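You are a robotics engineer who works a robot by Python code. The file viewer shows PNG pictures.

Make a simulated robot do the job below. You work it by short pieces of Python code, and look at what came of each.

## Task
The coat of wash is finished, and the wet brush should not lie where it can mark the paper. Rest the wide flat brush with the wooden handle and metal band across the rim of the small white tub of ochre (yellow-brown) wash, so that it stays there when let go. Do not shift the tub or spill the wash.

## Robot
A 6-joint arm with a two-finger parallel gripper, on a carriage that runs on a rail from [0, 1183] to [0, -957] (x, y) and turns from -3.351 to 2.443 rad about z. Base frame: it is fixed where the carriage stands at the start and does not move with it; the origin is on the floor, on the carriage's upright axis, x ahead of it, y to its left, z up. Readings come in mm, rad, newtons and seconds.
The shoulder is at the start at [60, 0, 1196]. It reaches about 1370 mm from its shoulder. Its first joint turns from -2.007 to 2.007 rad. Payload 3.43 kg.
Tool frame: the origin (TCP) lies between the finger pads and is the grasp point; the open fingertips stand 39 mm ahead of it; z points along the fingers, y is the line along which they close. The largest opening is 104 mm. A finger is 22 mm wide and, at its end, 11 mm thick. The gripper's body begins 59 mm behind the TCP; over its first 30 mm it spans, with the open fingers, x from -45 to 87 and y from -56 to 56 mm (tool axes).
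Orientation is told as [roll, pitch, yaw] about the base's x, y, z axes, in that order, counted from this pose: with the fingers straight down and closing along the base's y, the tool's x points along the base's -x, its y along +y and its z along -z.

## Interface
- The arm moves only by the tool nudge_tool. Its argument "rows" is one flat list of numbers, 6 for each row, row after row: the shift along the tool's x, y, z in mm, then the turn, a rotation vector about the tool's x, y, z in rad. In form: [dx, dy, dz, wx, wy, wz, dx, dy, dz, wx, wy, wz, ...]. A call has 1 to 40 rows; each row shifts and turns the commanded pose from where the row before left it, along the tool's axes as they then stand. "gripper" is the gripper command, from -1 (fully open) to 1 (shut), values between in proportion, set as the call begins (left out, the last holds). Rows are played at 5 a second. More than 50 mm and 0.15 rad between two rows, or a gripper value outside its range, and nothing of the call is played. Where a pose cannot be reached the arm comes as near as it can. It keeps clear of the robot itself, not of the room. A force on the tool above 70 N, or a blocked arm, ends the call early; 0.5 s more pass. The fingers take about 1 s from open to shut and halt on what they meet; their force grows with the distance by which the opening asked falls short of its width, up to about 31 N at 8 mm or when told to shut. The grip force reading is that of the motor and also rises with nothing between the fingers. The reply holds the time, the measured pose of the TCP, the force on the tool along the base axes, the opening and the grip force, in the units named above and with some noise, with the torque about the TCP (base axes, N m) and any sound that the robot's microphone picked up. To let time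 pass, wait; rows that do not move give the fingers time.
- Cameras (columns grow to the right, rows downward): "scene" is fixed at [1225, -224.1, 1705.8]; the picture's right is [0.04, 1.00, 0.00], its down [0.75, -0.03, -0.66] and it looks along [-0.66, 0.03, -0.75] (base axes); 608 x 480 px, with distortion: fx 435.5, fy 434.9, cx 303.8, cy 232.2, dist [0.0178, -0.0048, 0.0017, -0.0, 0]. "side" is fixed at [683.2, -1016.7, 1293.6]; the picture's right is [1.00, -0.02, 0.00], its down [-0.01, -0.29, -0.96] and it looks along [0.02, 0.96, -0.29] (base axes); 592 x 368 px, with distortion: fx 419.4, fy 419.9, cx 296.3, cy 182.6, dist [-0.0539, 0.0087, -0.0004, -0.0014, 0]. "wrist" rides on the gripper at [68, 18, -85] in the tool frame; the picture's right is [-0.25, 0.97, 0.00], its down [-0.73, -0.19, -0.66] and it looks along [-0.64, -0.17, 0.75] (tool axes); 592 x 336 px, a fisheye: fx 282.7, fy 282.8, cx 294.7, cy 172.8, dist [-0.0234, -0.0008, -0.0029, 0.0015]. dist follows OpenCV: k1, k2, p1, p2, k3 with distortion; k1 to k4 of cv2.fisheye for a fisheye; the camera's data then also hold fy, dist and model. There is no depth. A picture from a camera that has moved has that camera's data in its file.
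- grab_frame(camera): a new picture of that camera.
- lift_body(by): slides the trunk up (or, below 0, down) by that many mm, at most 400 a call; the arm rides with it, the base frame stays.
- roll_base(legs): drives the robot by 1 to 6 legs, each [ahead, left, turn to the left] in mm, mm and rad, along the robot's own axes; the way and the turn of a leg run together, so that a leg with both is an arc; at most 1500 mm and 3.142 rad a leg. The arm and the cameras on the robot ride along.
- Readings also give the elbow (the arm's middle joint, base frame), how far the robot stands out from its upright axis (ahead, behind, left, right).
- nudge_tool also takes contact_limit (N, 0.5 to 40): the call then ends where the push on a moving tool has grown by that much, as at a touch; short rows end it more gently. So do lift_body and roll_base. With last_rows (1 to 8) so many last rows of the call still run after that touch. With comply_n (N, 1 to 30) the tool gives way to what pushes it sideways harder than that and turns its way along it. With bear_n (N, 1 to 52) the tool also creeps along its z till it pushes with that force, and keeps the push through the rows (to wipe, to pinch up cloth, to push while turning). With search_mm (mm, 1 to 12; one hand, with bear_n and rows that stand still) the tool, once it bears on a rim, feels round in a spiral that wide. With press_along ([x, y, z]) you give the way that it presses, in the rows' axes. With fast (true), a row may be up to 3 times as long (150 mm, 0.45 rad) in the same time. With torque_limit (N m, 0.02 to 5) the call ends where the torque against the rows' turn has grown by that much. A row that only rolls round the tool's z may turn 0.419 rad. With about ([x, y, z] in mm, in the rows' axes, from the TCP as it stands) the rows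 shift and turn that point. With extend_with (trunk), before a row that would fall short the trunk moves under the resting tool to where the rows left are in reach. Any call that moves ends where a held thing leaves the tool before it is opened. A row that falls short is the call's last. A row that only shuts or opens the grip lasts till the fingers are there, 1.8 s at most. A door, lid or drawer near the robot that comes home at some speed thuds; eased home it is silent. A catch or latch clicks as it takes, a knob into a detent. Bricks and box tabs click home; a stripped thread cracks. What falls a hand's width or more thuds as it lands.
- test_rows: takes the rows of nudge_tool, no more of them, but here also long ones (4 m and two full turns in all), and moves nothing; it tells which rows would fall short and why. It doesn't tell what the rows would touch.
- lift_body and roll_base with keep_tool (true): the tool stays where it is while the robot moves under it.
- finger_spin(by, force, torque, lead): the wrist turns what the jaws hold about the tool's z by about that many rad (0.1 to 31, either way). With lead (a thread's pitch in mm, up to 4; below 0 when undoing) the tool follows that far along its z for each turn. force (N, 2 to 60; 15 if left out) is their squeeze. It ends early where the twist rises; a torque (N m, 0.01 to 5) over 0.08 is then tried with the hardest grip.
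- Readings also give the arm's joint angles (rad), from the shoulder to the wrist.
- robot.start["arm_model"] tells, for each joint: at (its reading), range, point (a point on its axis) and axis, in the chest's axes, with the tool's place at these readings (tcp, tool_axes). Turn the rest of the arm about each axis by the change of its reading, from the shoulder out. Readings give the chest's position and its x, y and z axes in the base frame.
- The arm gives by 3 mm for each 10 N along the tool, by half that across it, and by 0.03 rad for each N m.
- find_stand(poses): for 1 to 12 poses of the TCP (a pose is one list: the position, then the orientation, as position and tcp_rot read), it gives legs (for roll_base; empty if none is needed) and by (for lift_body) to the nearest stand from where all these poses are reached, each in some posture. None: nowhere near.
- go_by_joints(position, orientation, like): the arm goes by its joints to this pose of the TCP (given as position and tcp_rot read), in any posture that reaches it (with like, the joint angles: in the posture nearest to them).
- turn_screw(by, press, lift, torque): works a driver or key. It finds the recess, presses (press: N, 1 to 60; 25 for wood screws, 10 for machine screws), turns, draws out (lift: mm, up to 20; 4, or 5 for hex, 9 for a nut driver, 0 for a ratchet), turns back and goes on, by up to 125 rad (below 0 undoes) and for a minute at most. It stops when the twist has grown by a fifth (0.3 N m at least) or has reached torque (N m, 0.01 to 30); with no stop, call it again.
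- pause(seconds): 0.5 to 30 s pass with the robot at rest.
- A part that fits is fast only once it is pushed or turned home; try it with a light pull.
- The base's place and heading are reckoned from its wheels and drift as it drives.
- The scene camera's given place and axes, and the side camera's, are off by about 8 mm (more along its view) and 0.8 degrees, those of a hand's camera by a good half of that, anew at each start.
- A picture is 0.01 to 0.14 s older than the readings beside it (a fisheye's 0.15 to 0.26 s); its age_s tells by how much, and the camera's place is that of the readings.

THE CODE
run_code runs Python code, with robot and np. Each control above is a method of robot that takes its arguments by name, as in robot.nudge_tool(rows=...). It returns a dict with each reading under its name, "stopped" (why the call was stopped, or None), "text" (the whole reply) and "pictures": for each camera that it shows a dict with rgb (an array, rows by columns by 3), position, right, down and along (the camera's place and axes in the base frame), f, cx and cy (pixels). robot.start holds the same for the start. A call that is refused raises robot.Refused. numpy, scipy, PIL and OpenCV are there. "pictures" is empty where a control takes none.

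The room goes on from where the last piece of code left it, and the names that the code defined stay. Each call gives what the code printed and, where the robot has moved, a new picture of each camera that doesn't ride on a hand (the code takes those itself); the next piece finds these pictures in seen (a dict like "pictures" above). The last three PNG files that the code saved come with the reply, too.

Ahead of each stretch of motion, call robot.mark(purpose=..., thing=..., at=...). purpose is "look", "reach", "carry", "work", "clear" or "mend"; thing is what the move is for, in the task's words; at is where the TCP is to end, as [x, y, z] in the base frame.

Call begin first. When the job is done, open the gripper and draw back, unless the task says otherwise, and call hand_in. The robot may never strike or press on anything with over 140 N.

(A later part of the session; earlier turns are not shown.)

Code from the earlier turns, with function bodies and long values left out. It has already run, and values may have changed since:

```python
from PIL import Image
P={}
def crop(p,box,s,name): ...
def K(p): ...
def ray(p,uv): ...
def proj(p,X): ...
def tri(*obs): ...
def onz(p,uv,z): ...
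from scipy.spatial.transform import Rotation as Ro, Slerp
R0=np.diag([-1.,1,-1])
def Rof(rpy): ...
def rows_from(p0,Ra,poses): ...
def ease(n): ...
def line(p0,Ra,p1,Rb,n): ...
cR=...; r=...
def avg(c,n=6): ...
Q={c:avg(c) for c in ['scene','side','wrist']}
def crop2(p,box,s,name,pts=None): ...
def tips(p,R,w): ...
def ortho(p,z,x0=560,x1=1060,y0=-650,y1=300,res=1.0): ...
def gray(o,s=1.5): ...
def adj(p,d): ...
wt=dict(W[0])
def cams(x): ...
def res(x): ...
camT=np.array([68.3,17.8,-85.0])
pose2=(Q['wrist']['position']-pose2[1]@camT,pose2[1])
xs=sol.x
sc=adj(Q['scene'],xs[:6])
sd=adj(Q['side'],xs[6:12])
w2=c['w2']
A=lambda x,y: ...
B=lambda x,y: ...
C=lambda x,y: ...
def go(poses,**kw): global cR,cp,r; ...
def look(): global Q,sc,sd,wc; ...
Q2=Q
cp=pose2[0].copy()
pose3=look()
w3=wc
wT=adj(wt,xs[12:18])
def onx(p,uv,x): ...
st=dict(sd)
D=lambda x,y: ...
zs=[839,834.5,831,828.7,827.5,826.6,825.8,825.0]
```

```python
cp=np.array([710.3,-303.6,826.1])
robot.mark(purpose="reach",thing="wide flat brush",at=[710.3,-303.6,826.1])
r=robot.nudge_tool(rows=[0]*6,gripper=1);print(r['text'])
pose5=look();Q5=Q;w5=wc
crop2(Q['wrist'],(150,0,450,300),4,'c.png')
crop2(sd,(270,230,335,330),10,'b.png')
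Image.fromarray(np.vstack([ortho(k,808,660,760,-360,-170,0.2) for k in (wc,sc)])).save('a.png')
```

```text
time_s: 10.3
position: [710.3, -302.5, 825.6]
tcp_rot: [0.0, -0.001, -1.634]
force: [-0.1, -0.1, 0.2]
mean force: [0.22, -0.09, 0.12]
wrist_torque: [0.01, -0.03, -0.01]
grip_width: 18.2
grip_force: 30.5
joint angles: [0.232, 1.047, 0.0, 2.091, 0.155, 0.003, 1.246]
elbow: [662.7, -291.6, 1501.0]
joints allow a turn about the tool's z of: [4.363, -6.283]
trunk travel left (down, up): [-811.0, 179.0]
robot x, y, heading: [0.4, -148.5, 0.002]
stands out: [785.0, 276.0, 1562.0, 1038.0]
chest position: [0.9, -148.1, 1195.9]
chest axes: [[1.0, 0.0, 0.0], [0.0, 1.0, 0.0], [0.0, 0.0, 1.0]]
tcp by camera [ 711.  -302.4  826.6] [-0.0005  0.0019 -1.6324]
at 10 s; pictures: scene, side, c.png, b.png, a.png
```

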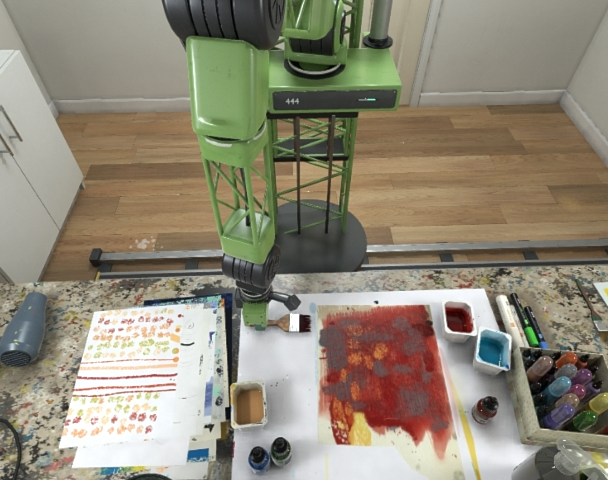

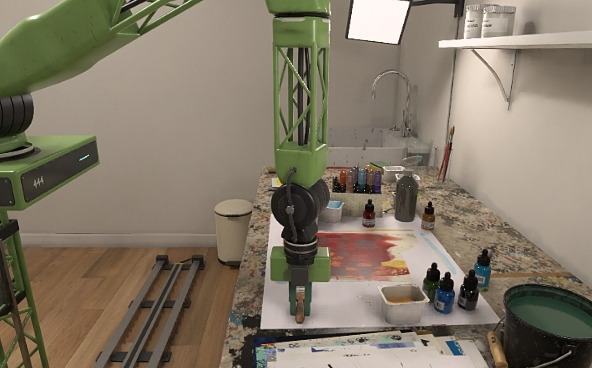

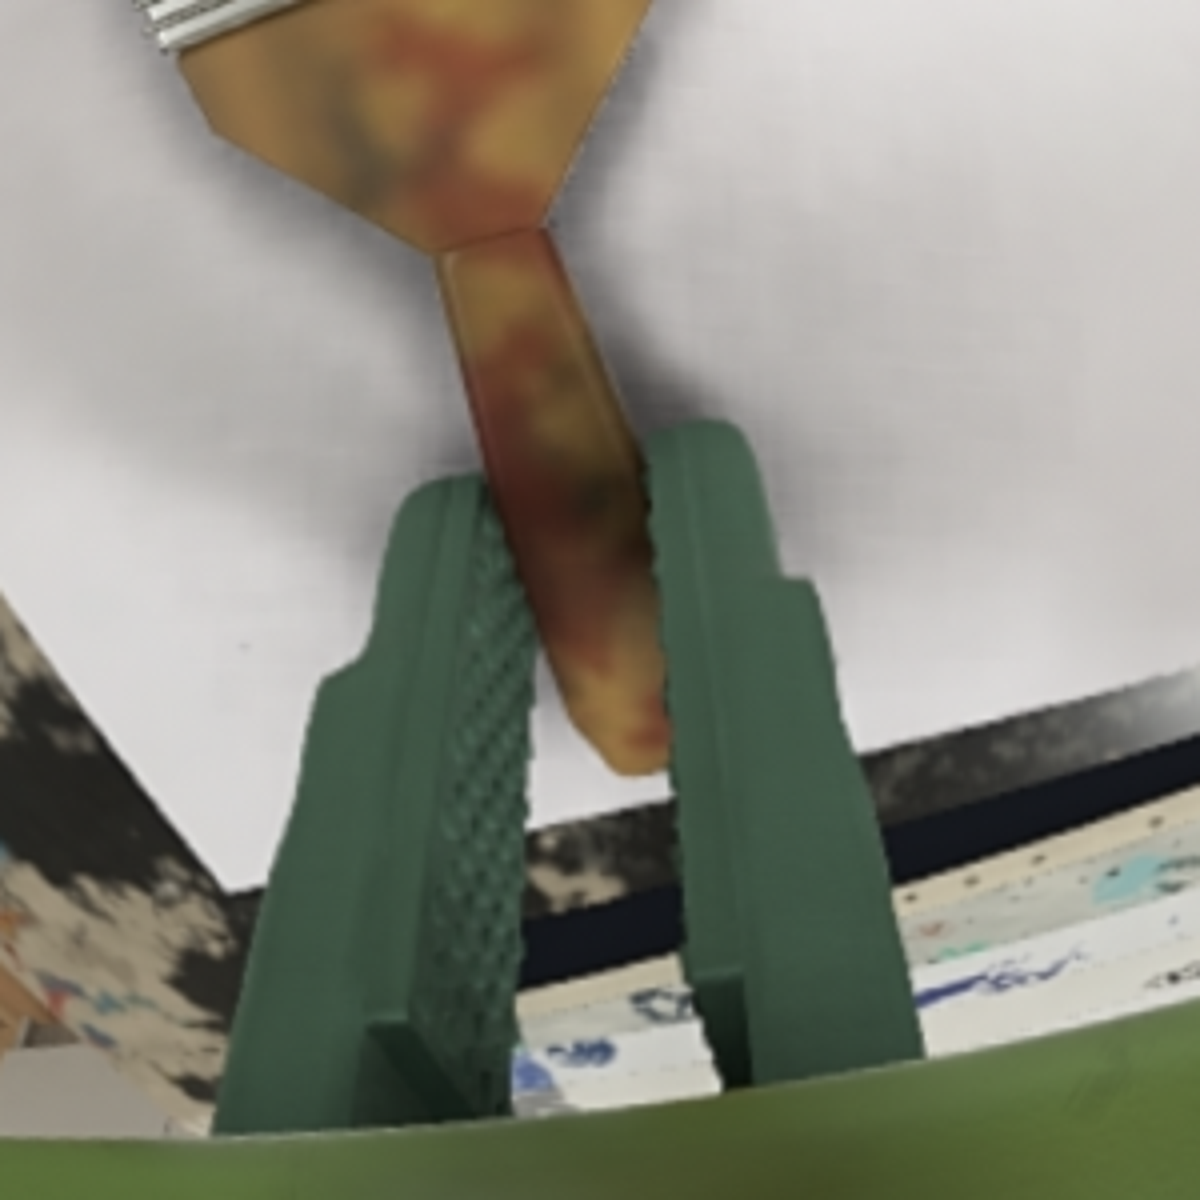

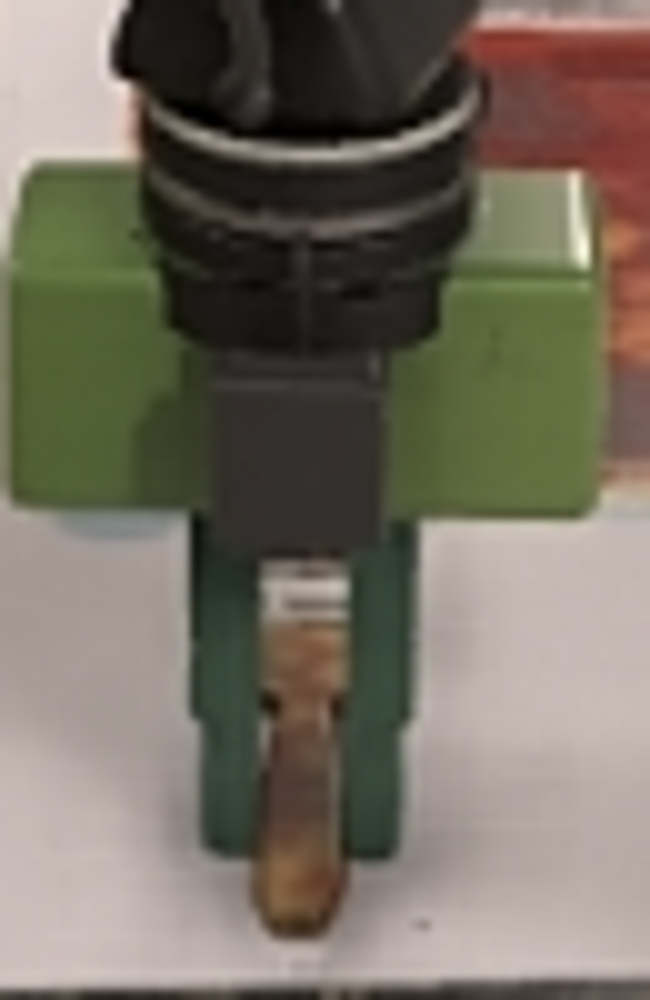

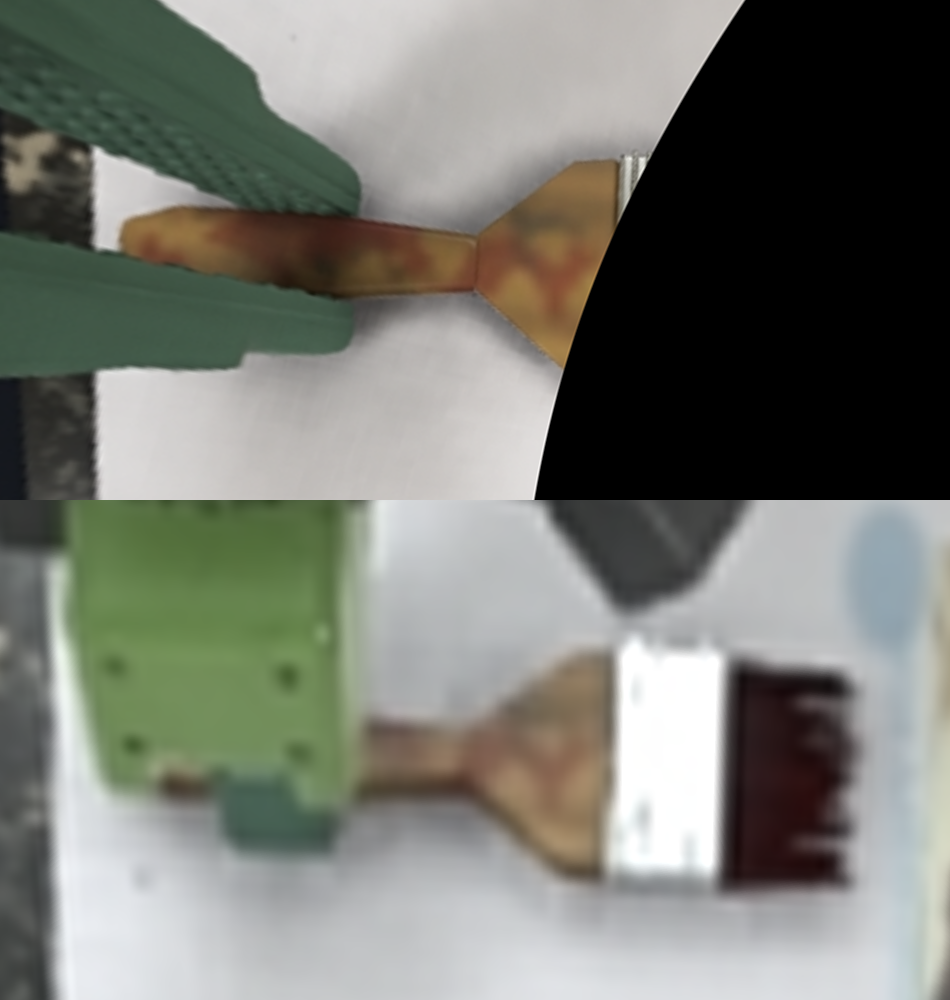

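```python
def bez(Ps,Ra,Rb,n):
    Ps=np.array(Ps,float);sl=Slerp([0,1],Ro.from_matrix([Ra,Rb]));out=[]
    for s in ease(n):
        p=(1-s)**3*Ps[0]+3*s*(1-s)**2*Ps[1]+3*s*s*(1-s)*Ps[2]+s**3*Ps[3]
        out.append((p,sl(min(1,s*s*(3-2*s))).as_matrix()))
    return out
cp=np.array([710.7,-302.8,826.3])
hov=np.array([913.2,-371.7,890.]);Rp=Rof([0,0,-1.472])
path=bez([cp,cp+[0,0,105],hov+[-25,8,50],hov],cR,Rp,16)
t=robot.test_rows(rows=rows_from(cp,cR,path));print(t['text'])
if 'would fall short' not in t['text']:
    robot.mark(purpose="carry",thing="wide flat brush",at=[913.2,-371.7,878])
    go(path)
    pose6=look();Q6=Q;w6=wc
    crop2(Q['wrist'],(150,0,450,300),4,'c.png')
    crop2(sd,(360,240,460,335),10,'b.png')
    crop2(sc,(200,350,300,450),10,'a.png')
```

```text
every row is in reach
time_s: 13.8
position: [913.3, -371.0, 889.4]
tcp_rot: [0.001, -0.004, -1.474]
force: [-0.2, -0.5, -0.8]
wrist_torque: [0.0, -0.02, 0.03]
grip_width: 18.2
grip_force: 31.4
joint angles: [0.253, 1.065, 0.0, 1.593, -0.007, 0.483, 1.229]
elbow: [668.4, -304.6, 1490.9]
joints allow a turn about the tool's z of: [1.745, -4.189]
trunk travel left (down, up): [-811.0, 179.0]
robot x, y, heading: [0.4, -148.5, 0.002]
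stands out: [981.0, 275.0, 1562.0, 1038.0]
chest position: [1.1, -148.1, 1195.9]
chest axes: [[1.0, 0.0, -0.0002], [0.0, 1.0, 0.0], [0.0002, 0.0, 1.0]]
tcp by camera [ 913.5 -370.4  889.1] [-0.0013 -0.0051 -1.4732]
at 14 s; pictures: scene, side, c.png, b.png, a.png
```

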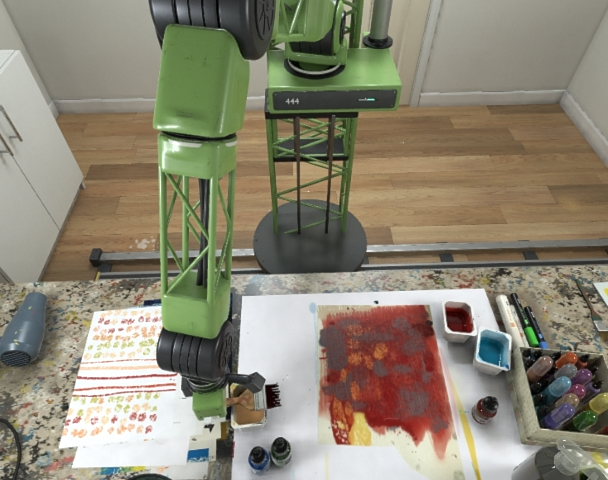

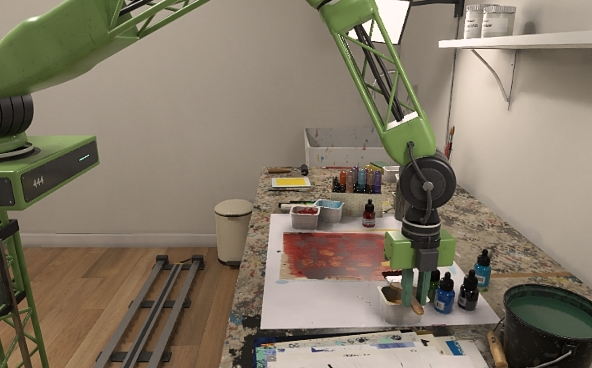

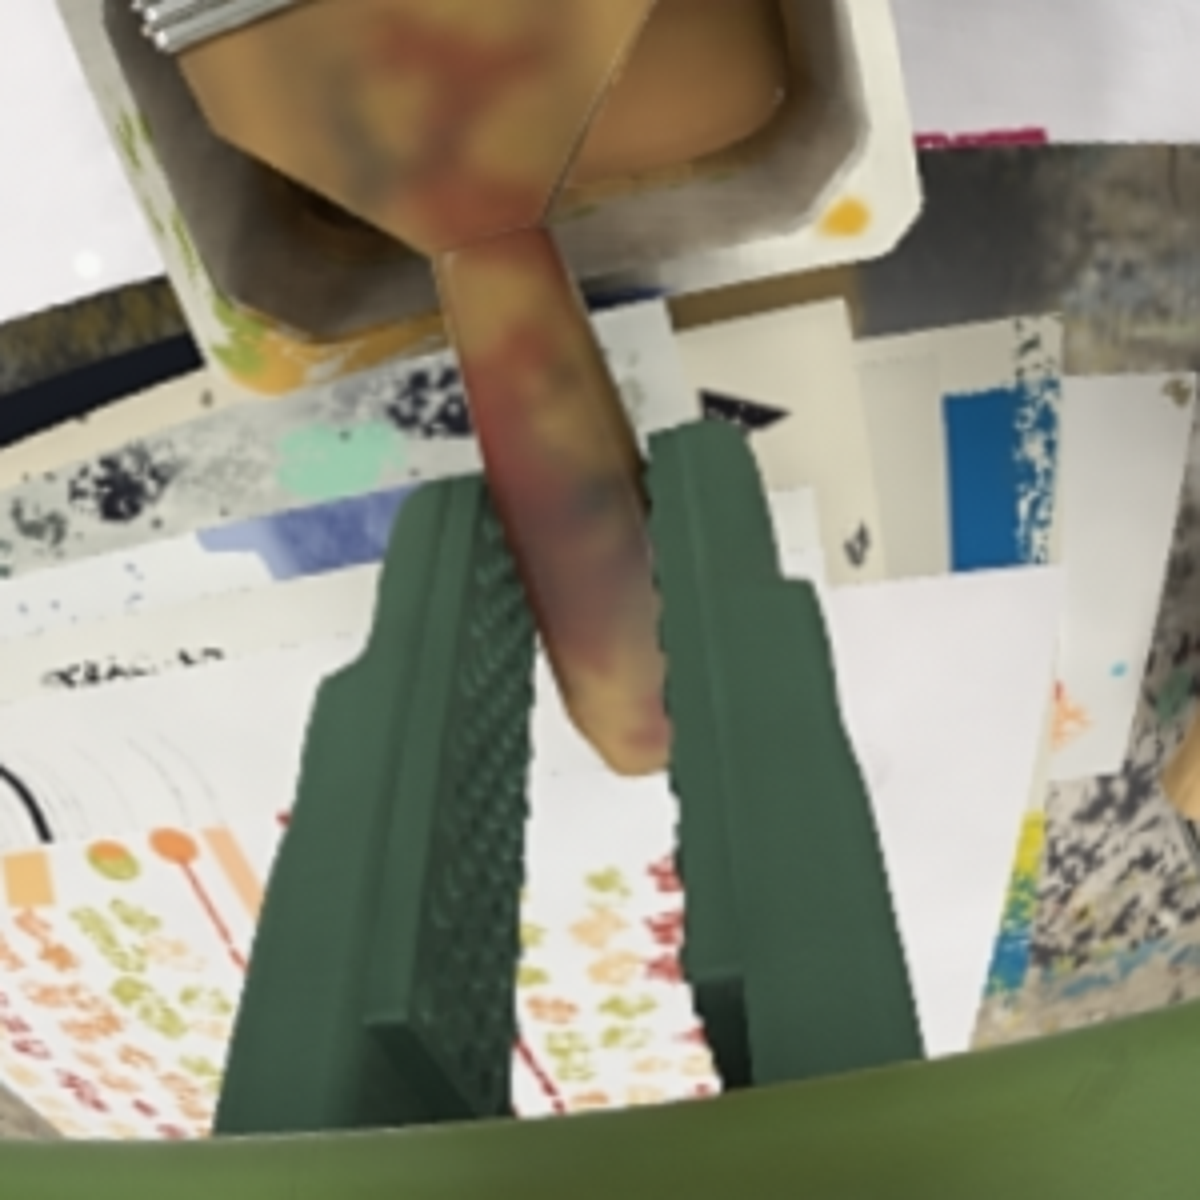

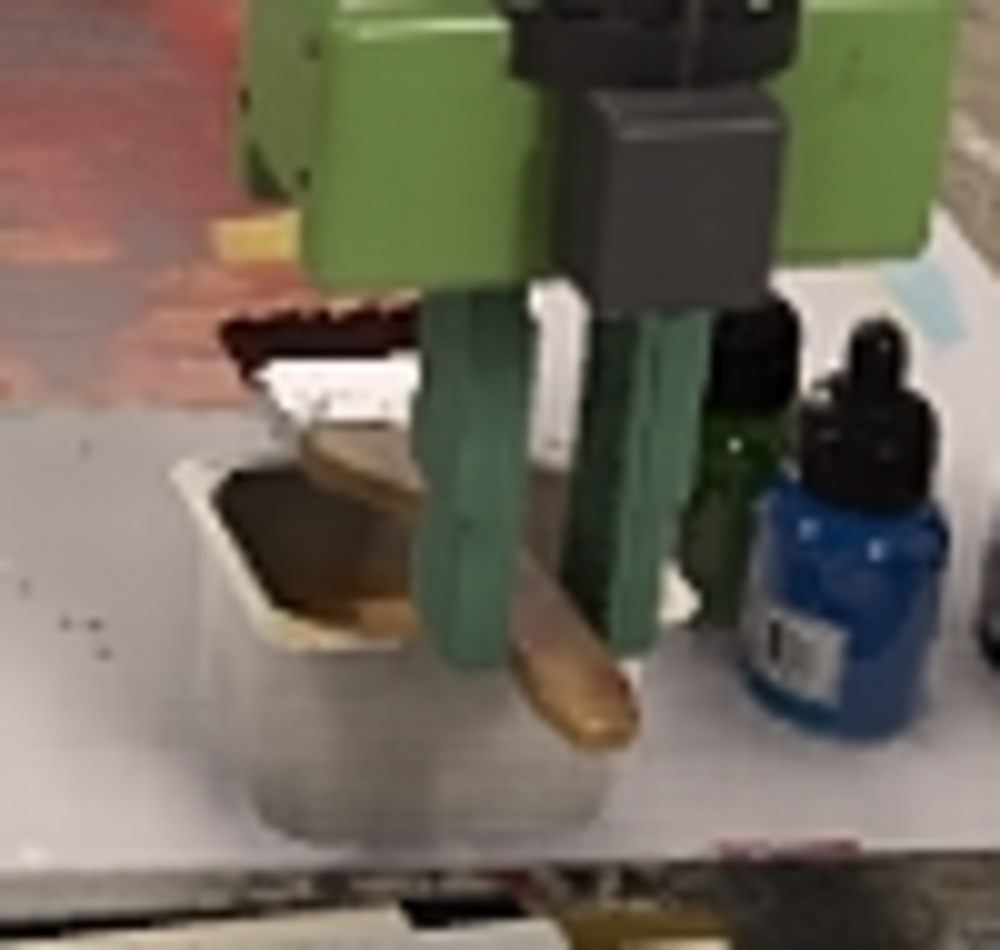

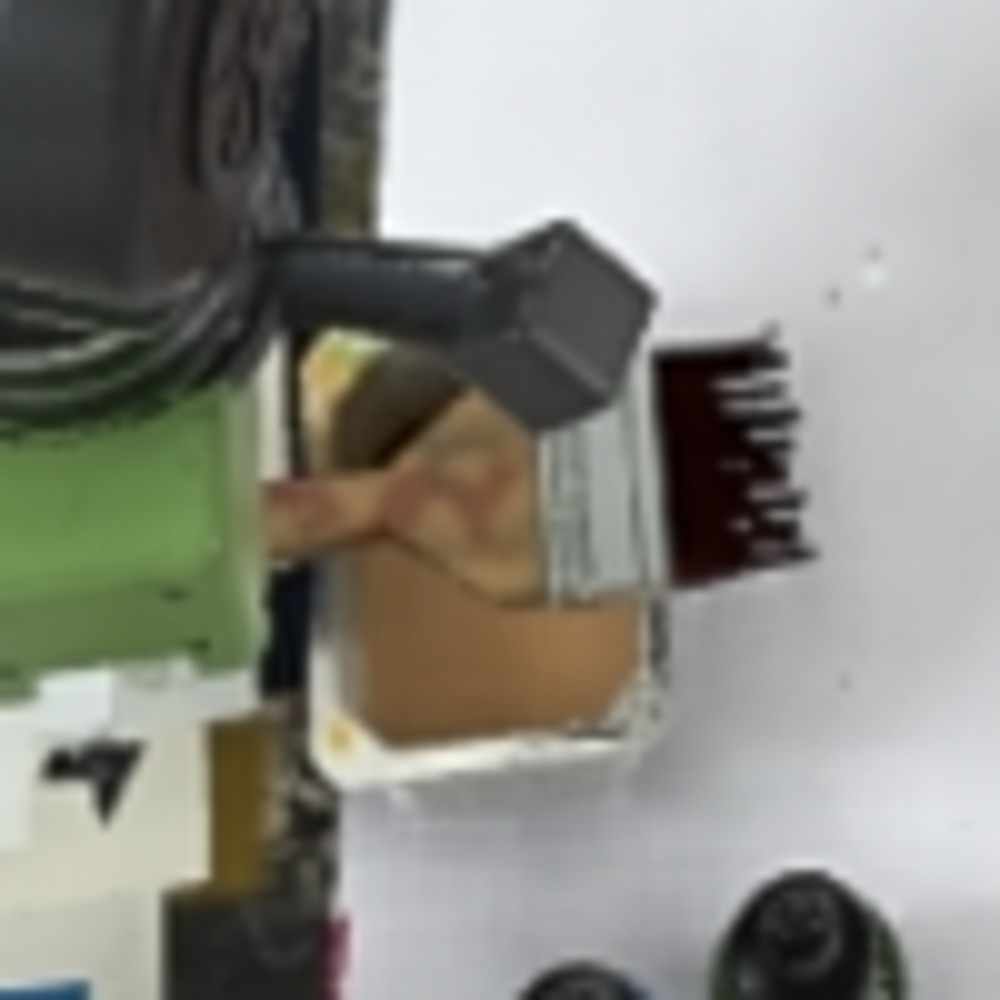

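```python
sc2=adj(Q2['scene'],xs[:6]);sd2=adj(Q2['side'],xs[6:12])
print(tri((w6,(150+845/4-.5,218/4-.5)),(w2,(190+1518/4-.5,434/4-.5)),(sc,(200+34.0-.5,350+73.8-.5)),(sd2,(255+1027/6-.5,215+515/6-.5))))
bx=(850,970,-390,-240,0.25)
ims=[ortho(sc2,852,*bx),ortho(sc,872.5,*bx),ortho(w6,852,*bx),ortho(w6,871,*bx)]
ims+=[(ims[0]*.5+ims[1]*.5).astype(np.uint8),(ims[2]*.5+ims[3]*.5).astype(np.uint8)]
Image.fromarray(np.vstack([np.hstack(ims[0:2]),np.hstack(ims[2:4]),np.hstack(ims[4:6])])).save('a.png')
```

```text
(array([ 944.7, -342. ,  851.7]), [1.5, 0.8, 1.2, 0.5])
at 14 s; pictures: a.png
```

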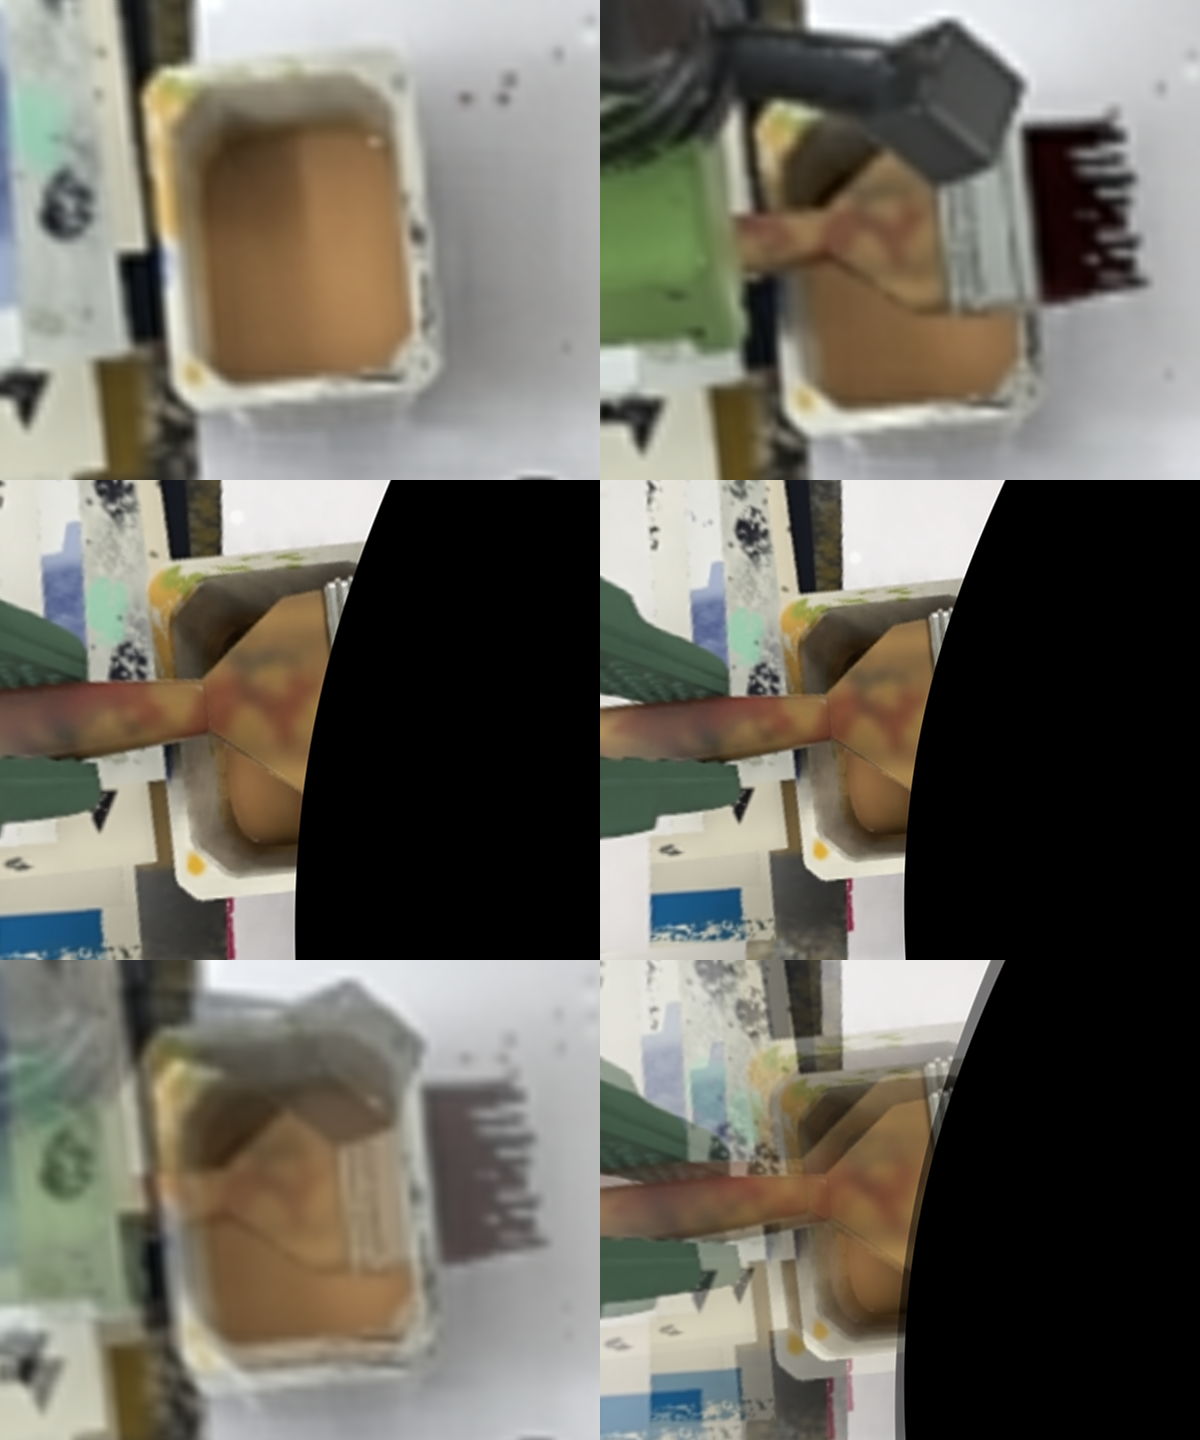

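```python
robot.mark(purpose="carry",thing="wide flat brush",at=[914.7,-371.5,877.5])
zs=[886.5,883,880.8,879.6,878.9,878.3,877.7,877.1,876.5,875.9,875.3]
go([([914.0 if i==0 else 914.7,-371.5,z],cR) for i,z in enumerate(zs)],contact_limit=1.5)
pose7=look()
crop2(Q['wrist'],(150,0,450,300),4,'c.png')
crop2(sd,(360,240,460,335),10,'b.png')
crop2(sc,(200,350,300,450),10,'a.png')
```

```text
time_s: 15.9
position: [914.8, -371.2, 878.3]
tcp_rot: [0.001, -0.004, -1.474]
force: [-0.4, -0.8, -0.5]
wrist_torque: [-0.01, 0.05, 0.0]
grip_width: 18.2
grip_force: 30.9
joint angles: [0.253, 1.08, 0.0, 1.587, -0.007, 0.475, 1.229]
elbow: [669.7, -305.7, 1477.1]
joints allow a turn about the tool's z of: [1.745, -4.189]
trunk travel left (down, up): [-811.0, 179.0]
robot x, y, heading: [0.4, -148.5, 0.002]
stands out: [982.0, 275.0, 1562.0, 1038.0]
chest position: [0.9, -148.1, 1195.9]
chest axes: [[1.0, 0.0, 0.0], [0.0, 1.0, 0.0], [0.0, 0.0, 1.0]]
stopped in row 8: the force on the tool changed by as much as was asked; the commanded pose now lies on the row's line, as far along as the tool got
tcp by camera [ 914.3 -371.7  878.7] [-0.0004 -0.0048 -1.4753]
at 16 s; pictures: scene, side, c.png, b.png, a.png
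```

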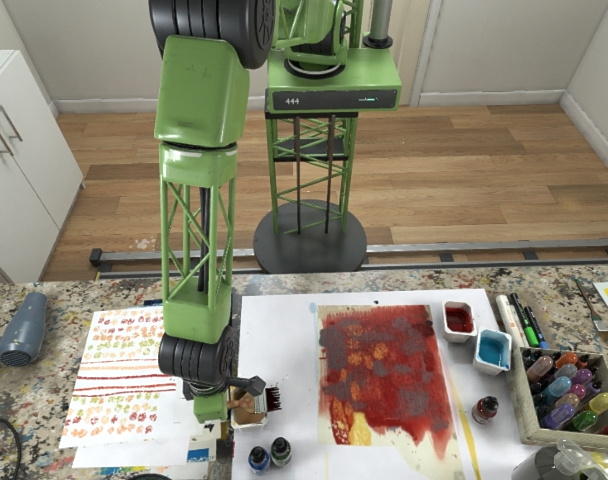

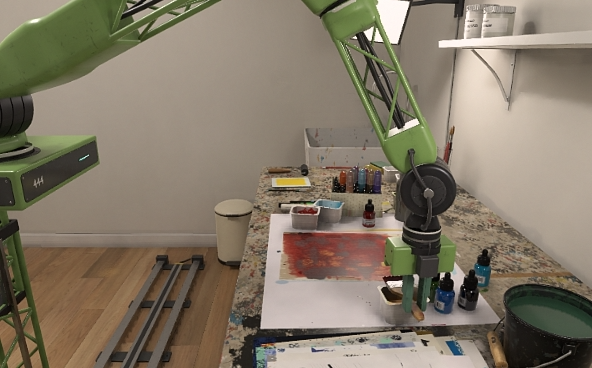

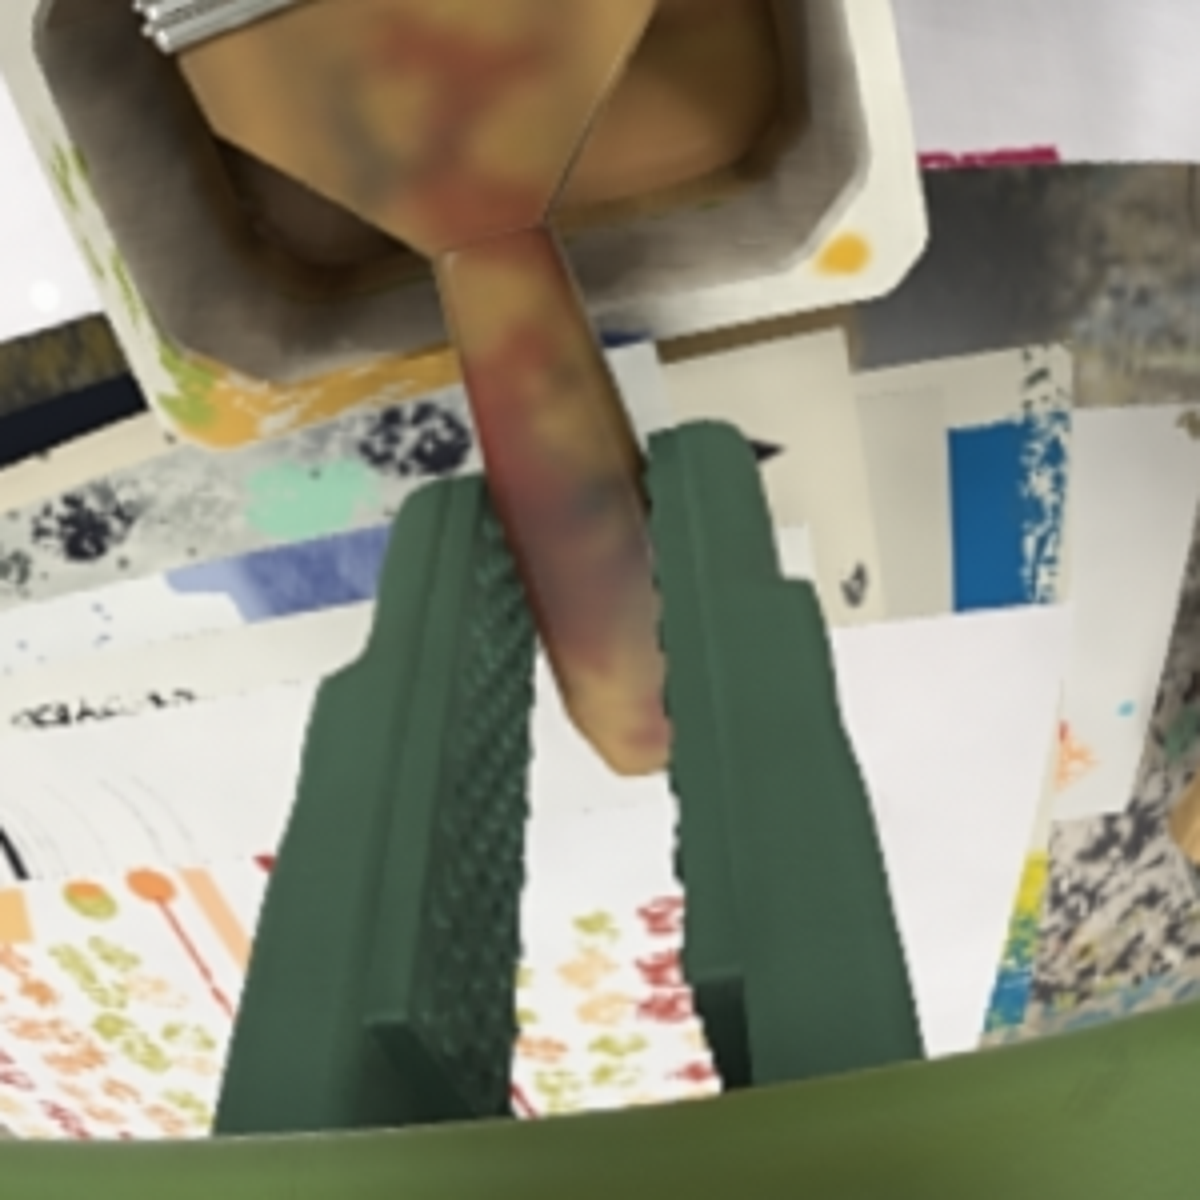

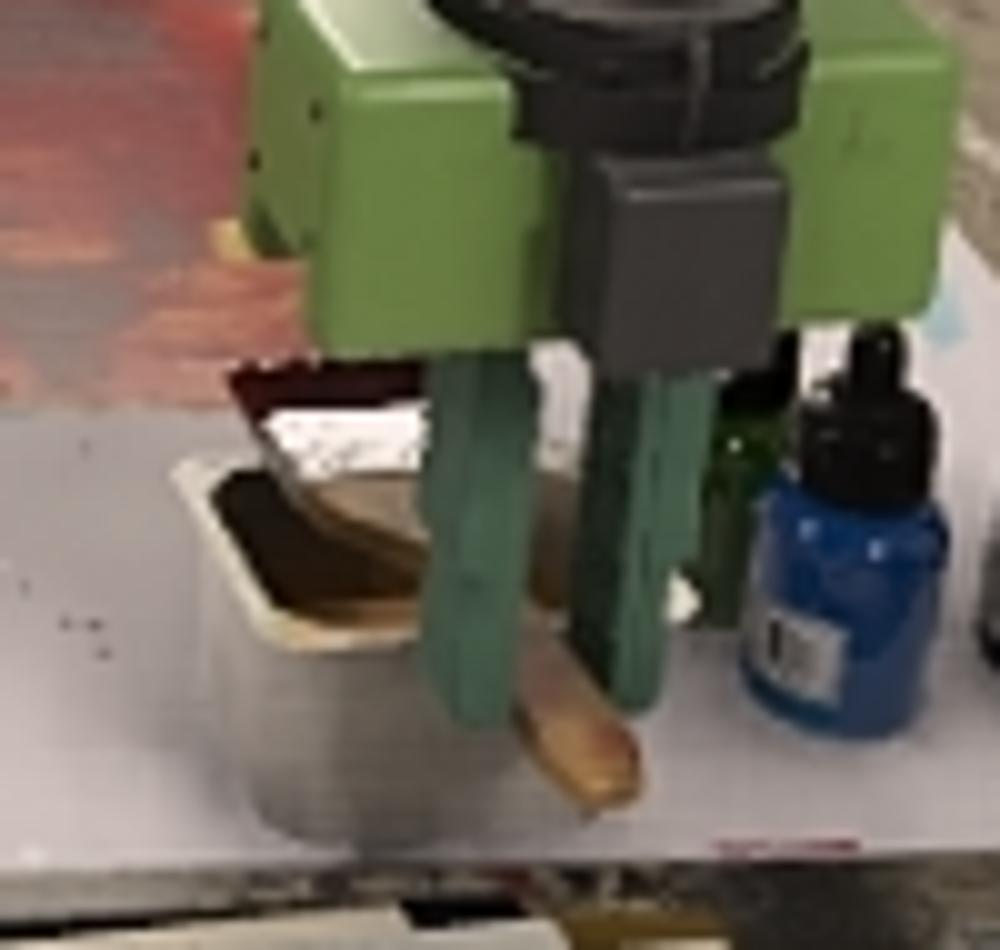

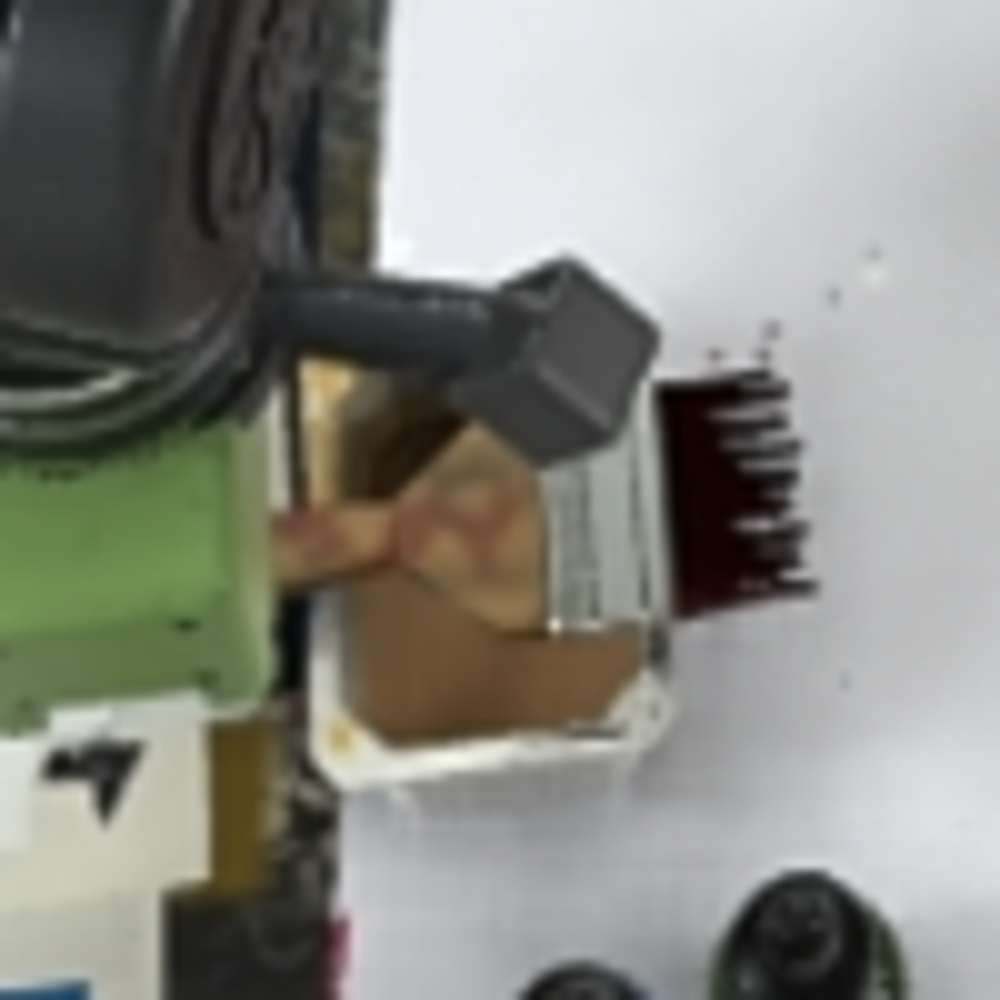

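```python
cp=np.array([914.7,-371.5,878.4])
robot.mark(purpose="clear",thing="wide flat brush",at=[850,-385,1030])
r=robot.nudge_tool(rows=[0]*6,gripper=0.3);print(r['text'])
pose8=look()
crop2(Q['wrist'],(150,0,450,300),3,'c.png')
crop2(sd,(360,240,460,335),7,'b.png')
```

```text
time_s: 16.5
position: [914.8, -371.3, 878.4]
tcp_rot: [0.001, -0.004, -1.474]
force: [0.2, 0.1, -0.6]
mean force: [-0.22, 0.43, 0.21]
wrist_torque: [-0.04, 0.01, -0.01]
grip_width: 36.2
grip_force: 0.2
joint angles: [0.253, 1.08, 0.0, 1.587, -0.007, 0.475, 1.229]
elbow: [669.7, -305.7, 1477.1]
joints allow a turn about the tool's z of: [1.745, -4.189]
trunk travel left (down, up): [-811.0, 179.0]
robot x, y, heading: [0.4, -148.5, 0.002]
stands out: [982.0, 276.0, 1562.0, 1038.0]
chest position: [0.9, -148.1, 1195.9]
chest axes: [[1.0, 0.0, 0.0], [0.0, 1.0, 0.0], [0.0, 0.0, 1.0]]
tcp by camera [ 914.3 -371.7  878.7] [-0.0003 -0.0049 -1.4754]
at 17 s; pictures: scene, side, c.png, b.png
```

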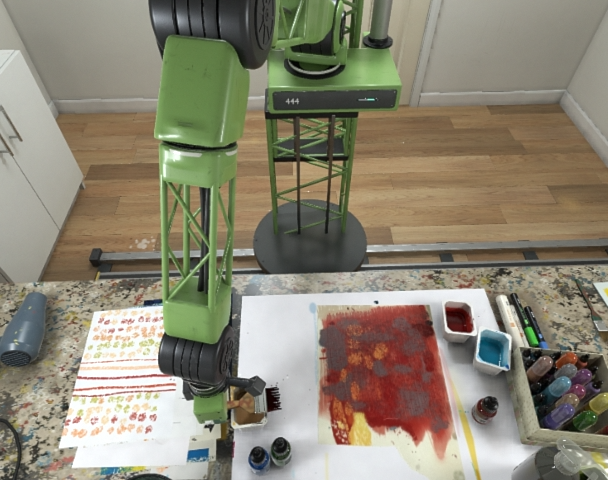

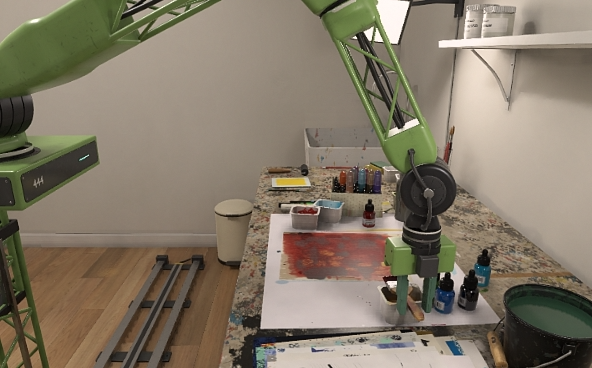

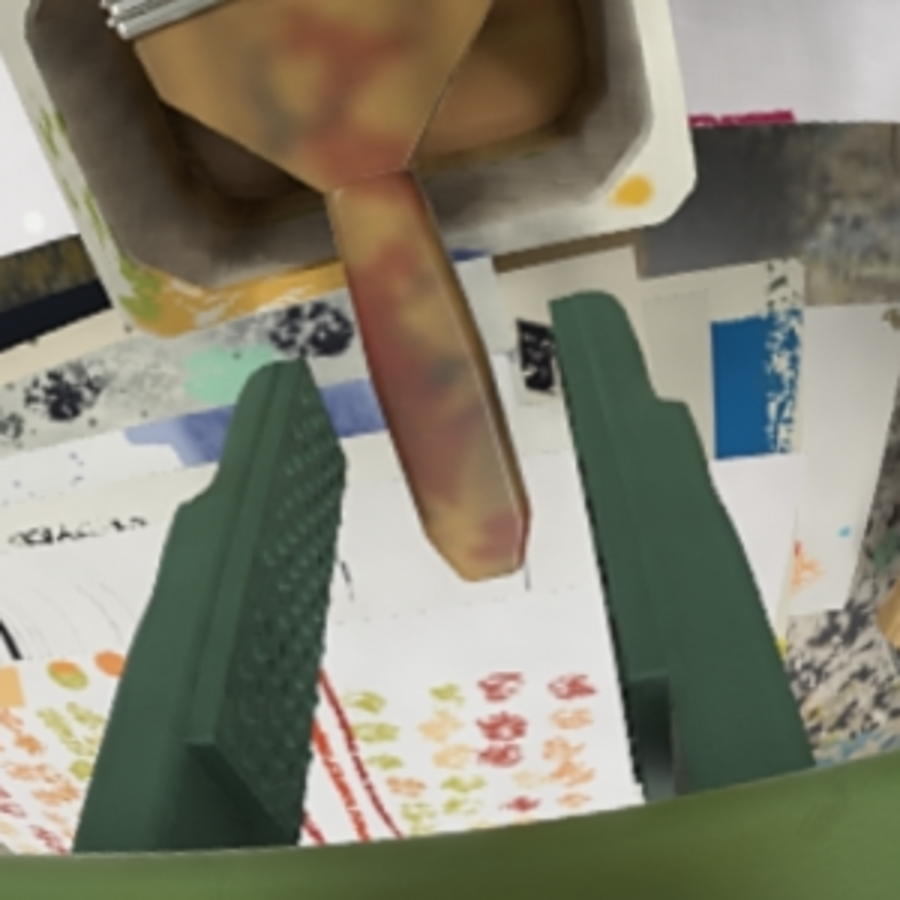

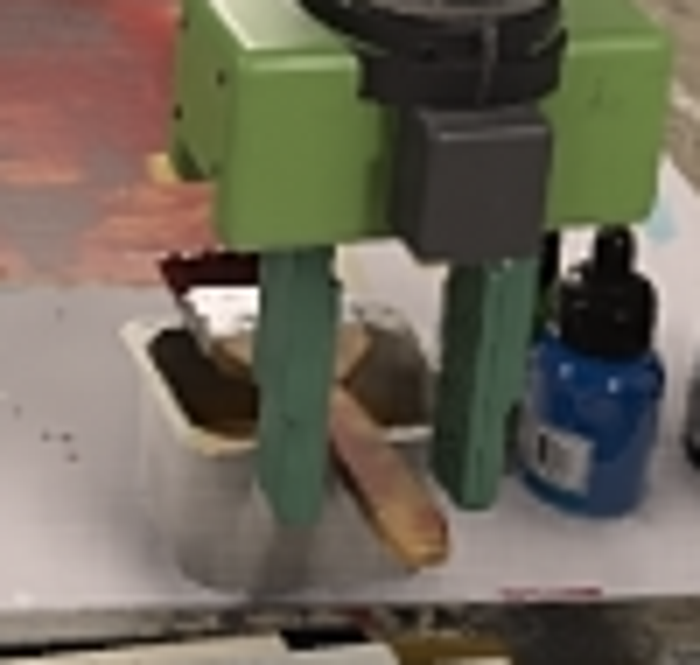

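```python
end=np.array([830,-375,1040.])
path=bez([cp,cp+[0,0,90],end+[50,0,-30],end],cR,cR,10)
t=robot.test_rows(rows=rows_from(cp,cR,path));print(t['text'])
if 'would fall short' not in t['text']:
    robot.mark(purpose="clear",thing="wide flat brush",at=list(end))
    go(path,gripper=-1)
    pose9=look()
    crop2(Q['wrist'],(0,0,592,336),2,'c.png')
    crop2(sd,(275,250,480,340),6,'b.png')
    a=np.hstack([np.asarray(p['rgb'])[300:480,200:330] for p in (P['scene'],Q['scene'])]).astype(np.uint8)
    Image.fromarray(a).resize((1300,900),Image.BICUBIC).save('a.png')
```

```text
every row is in reach
time_s: 18.9
position: [829.4, -375.6, 1039.7]
tcp_rot: [0.004, 0.007, -1.473]
force: [-0.1, -0.7, -0.2]
wrist_torque: [0.01, -0.05, 0.0]
grip_width: 104.1
grip_force: 0.0
joint angles: [0.286, 0.82, 0.0, 1.81, 0.01, 0.51, 1.176]
elbow: [573.1, -300.9, 1632.7]
joints allow a turn about the tool's z of: [1.745, -4.189]
trunk travel left (down, up): [-811.0, 179.0]
robot x, y, heading: [0.4, -148.5, 0.002]
stands out: [898.0, 276.0, 1562.0, 1038.0]
chest position: [0.8, -148.1, 1195.9]
chest axes: [[1.0, 0.0, 0.0001], [0.0, 1.0, 0.0], [-0.0001, 0.0, 1.0]]
tcp by camera [ 829.3 -375.4 1039.1] [ 0.0026  0.0023 -1.4719]
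at 19 s; pictures: scene, side, c.png, b.png, a.png
```

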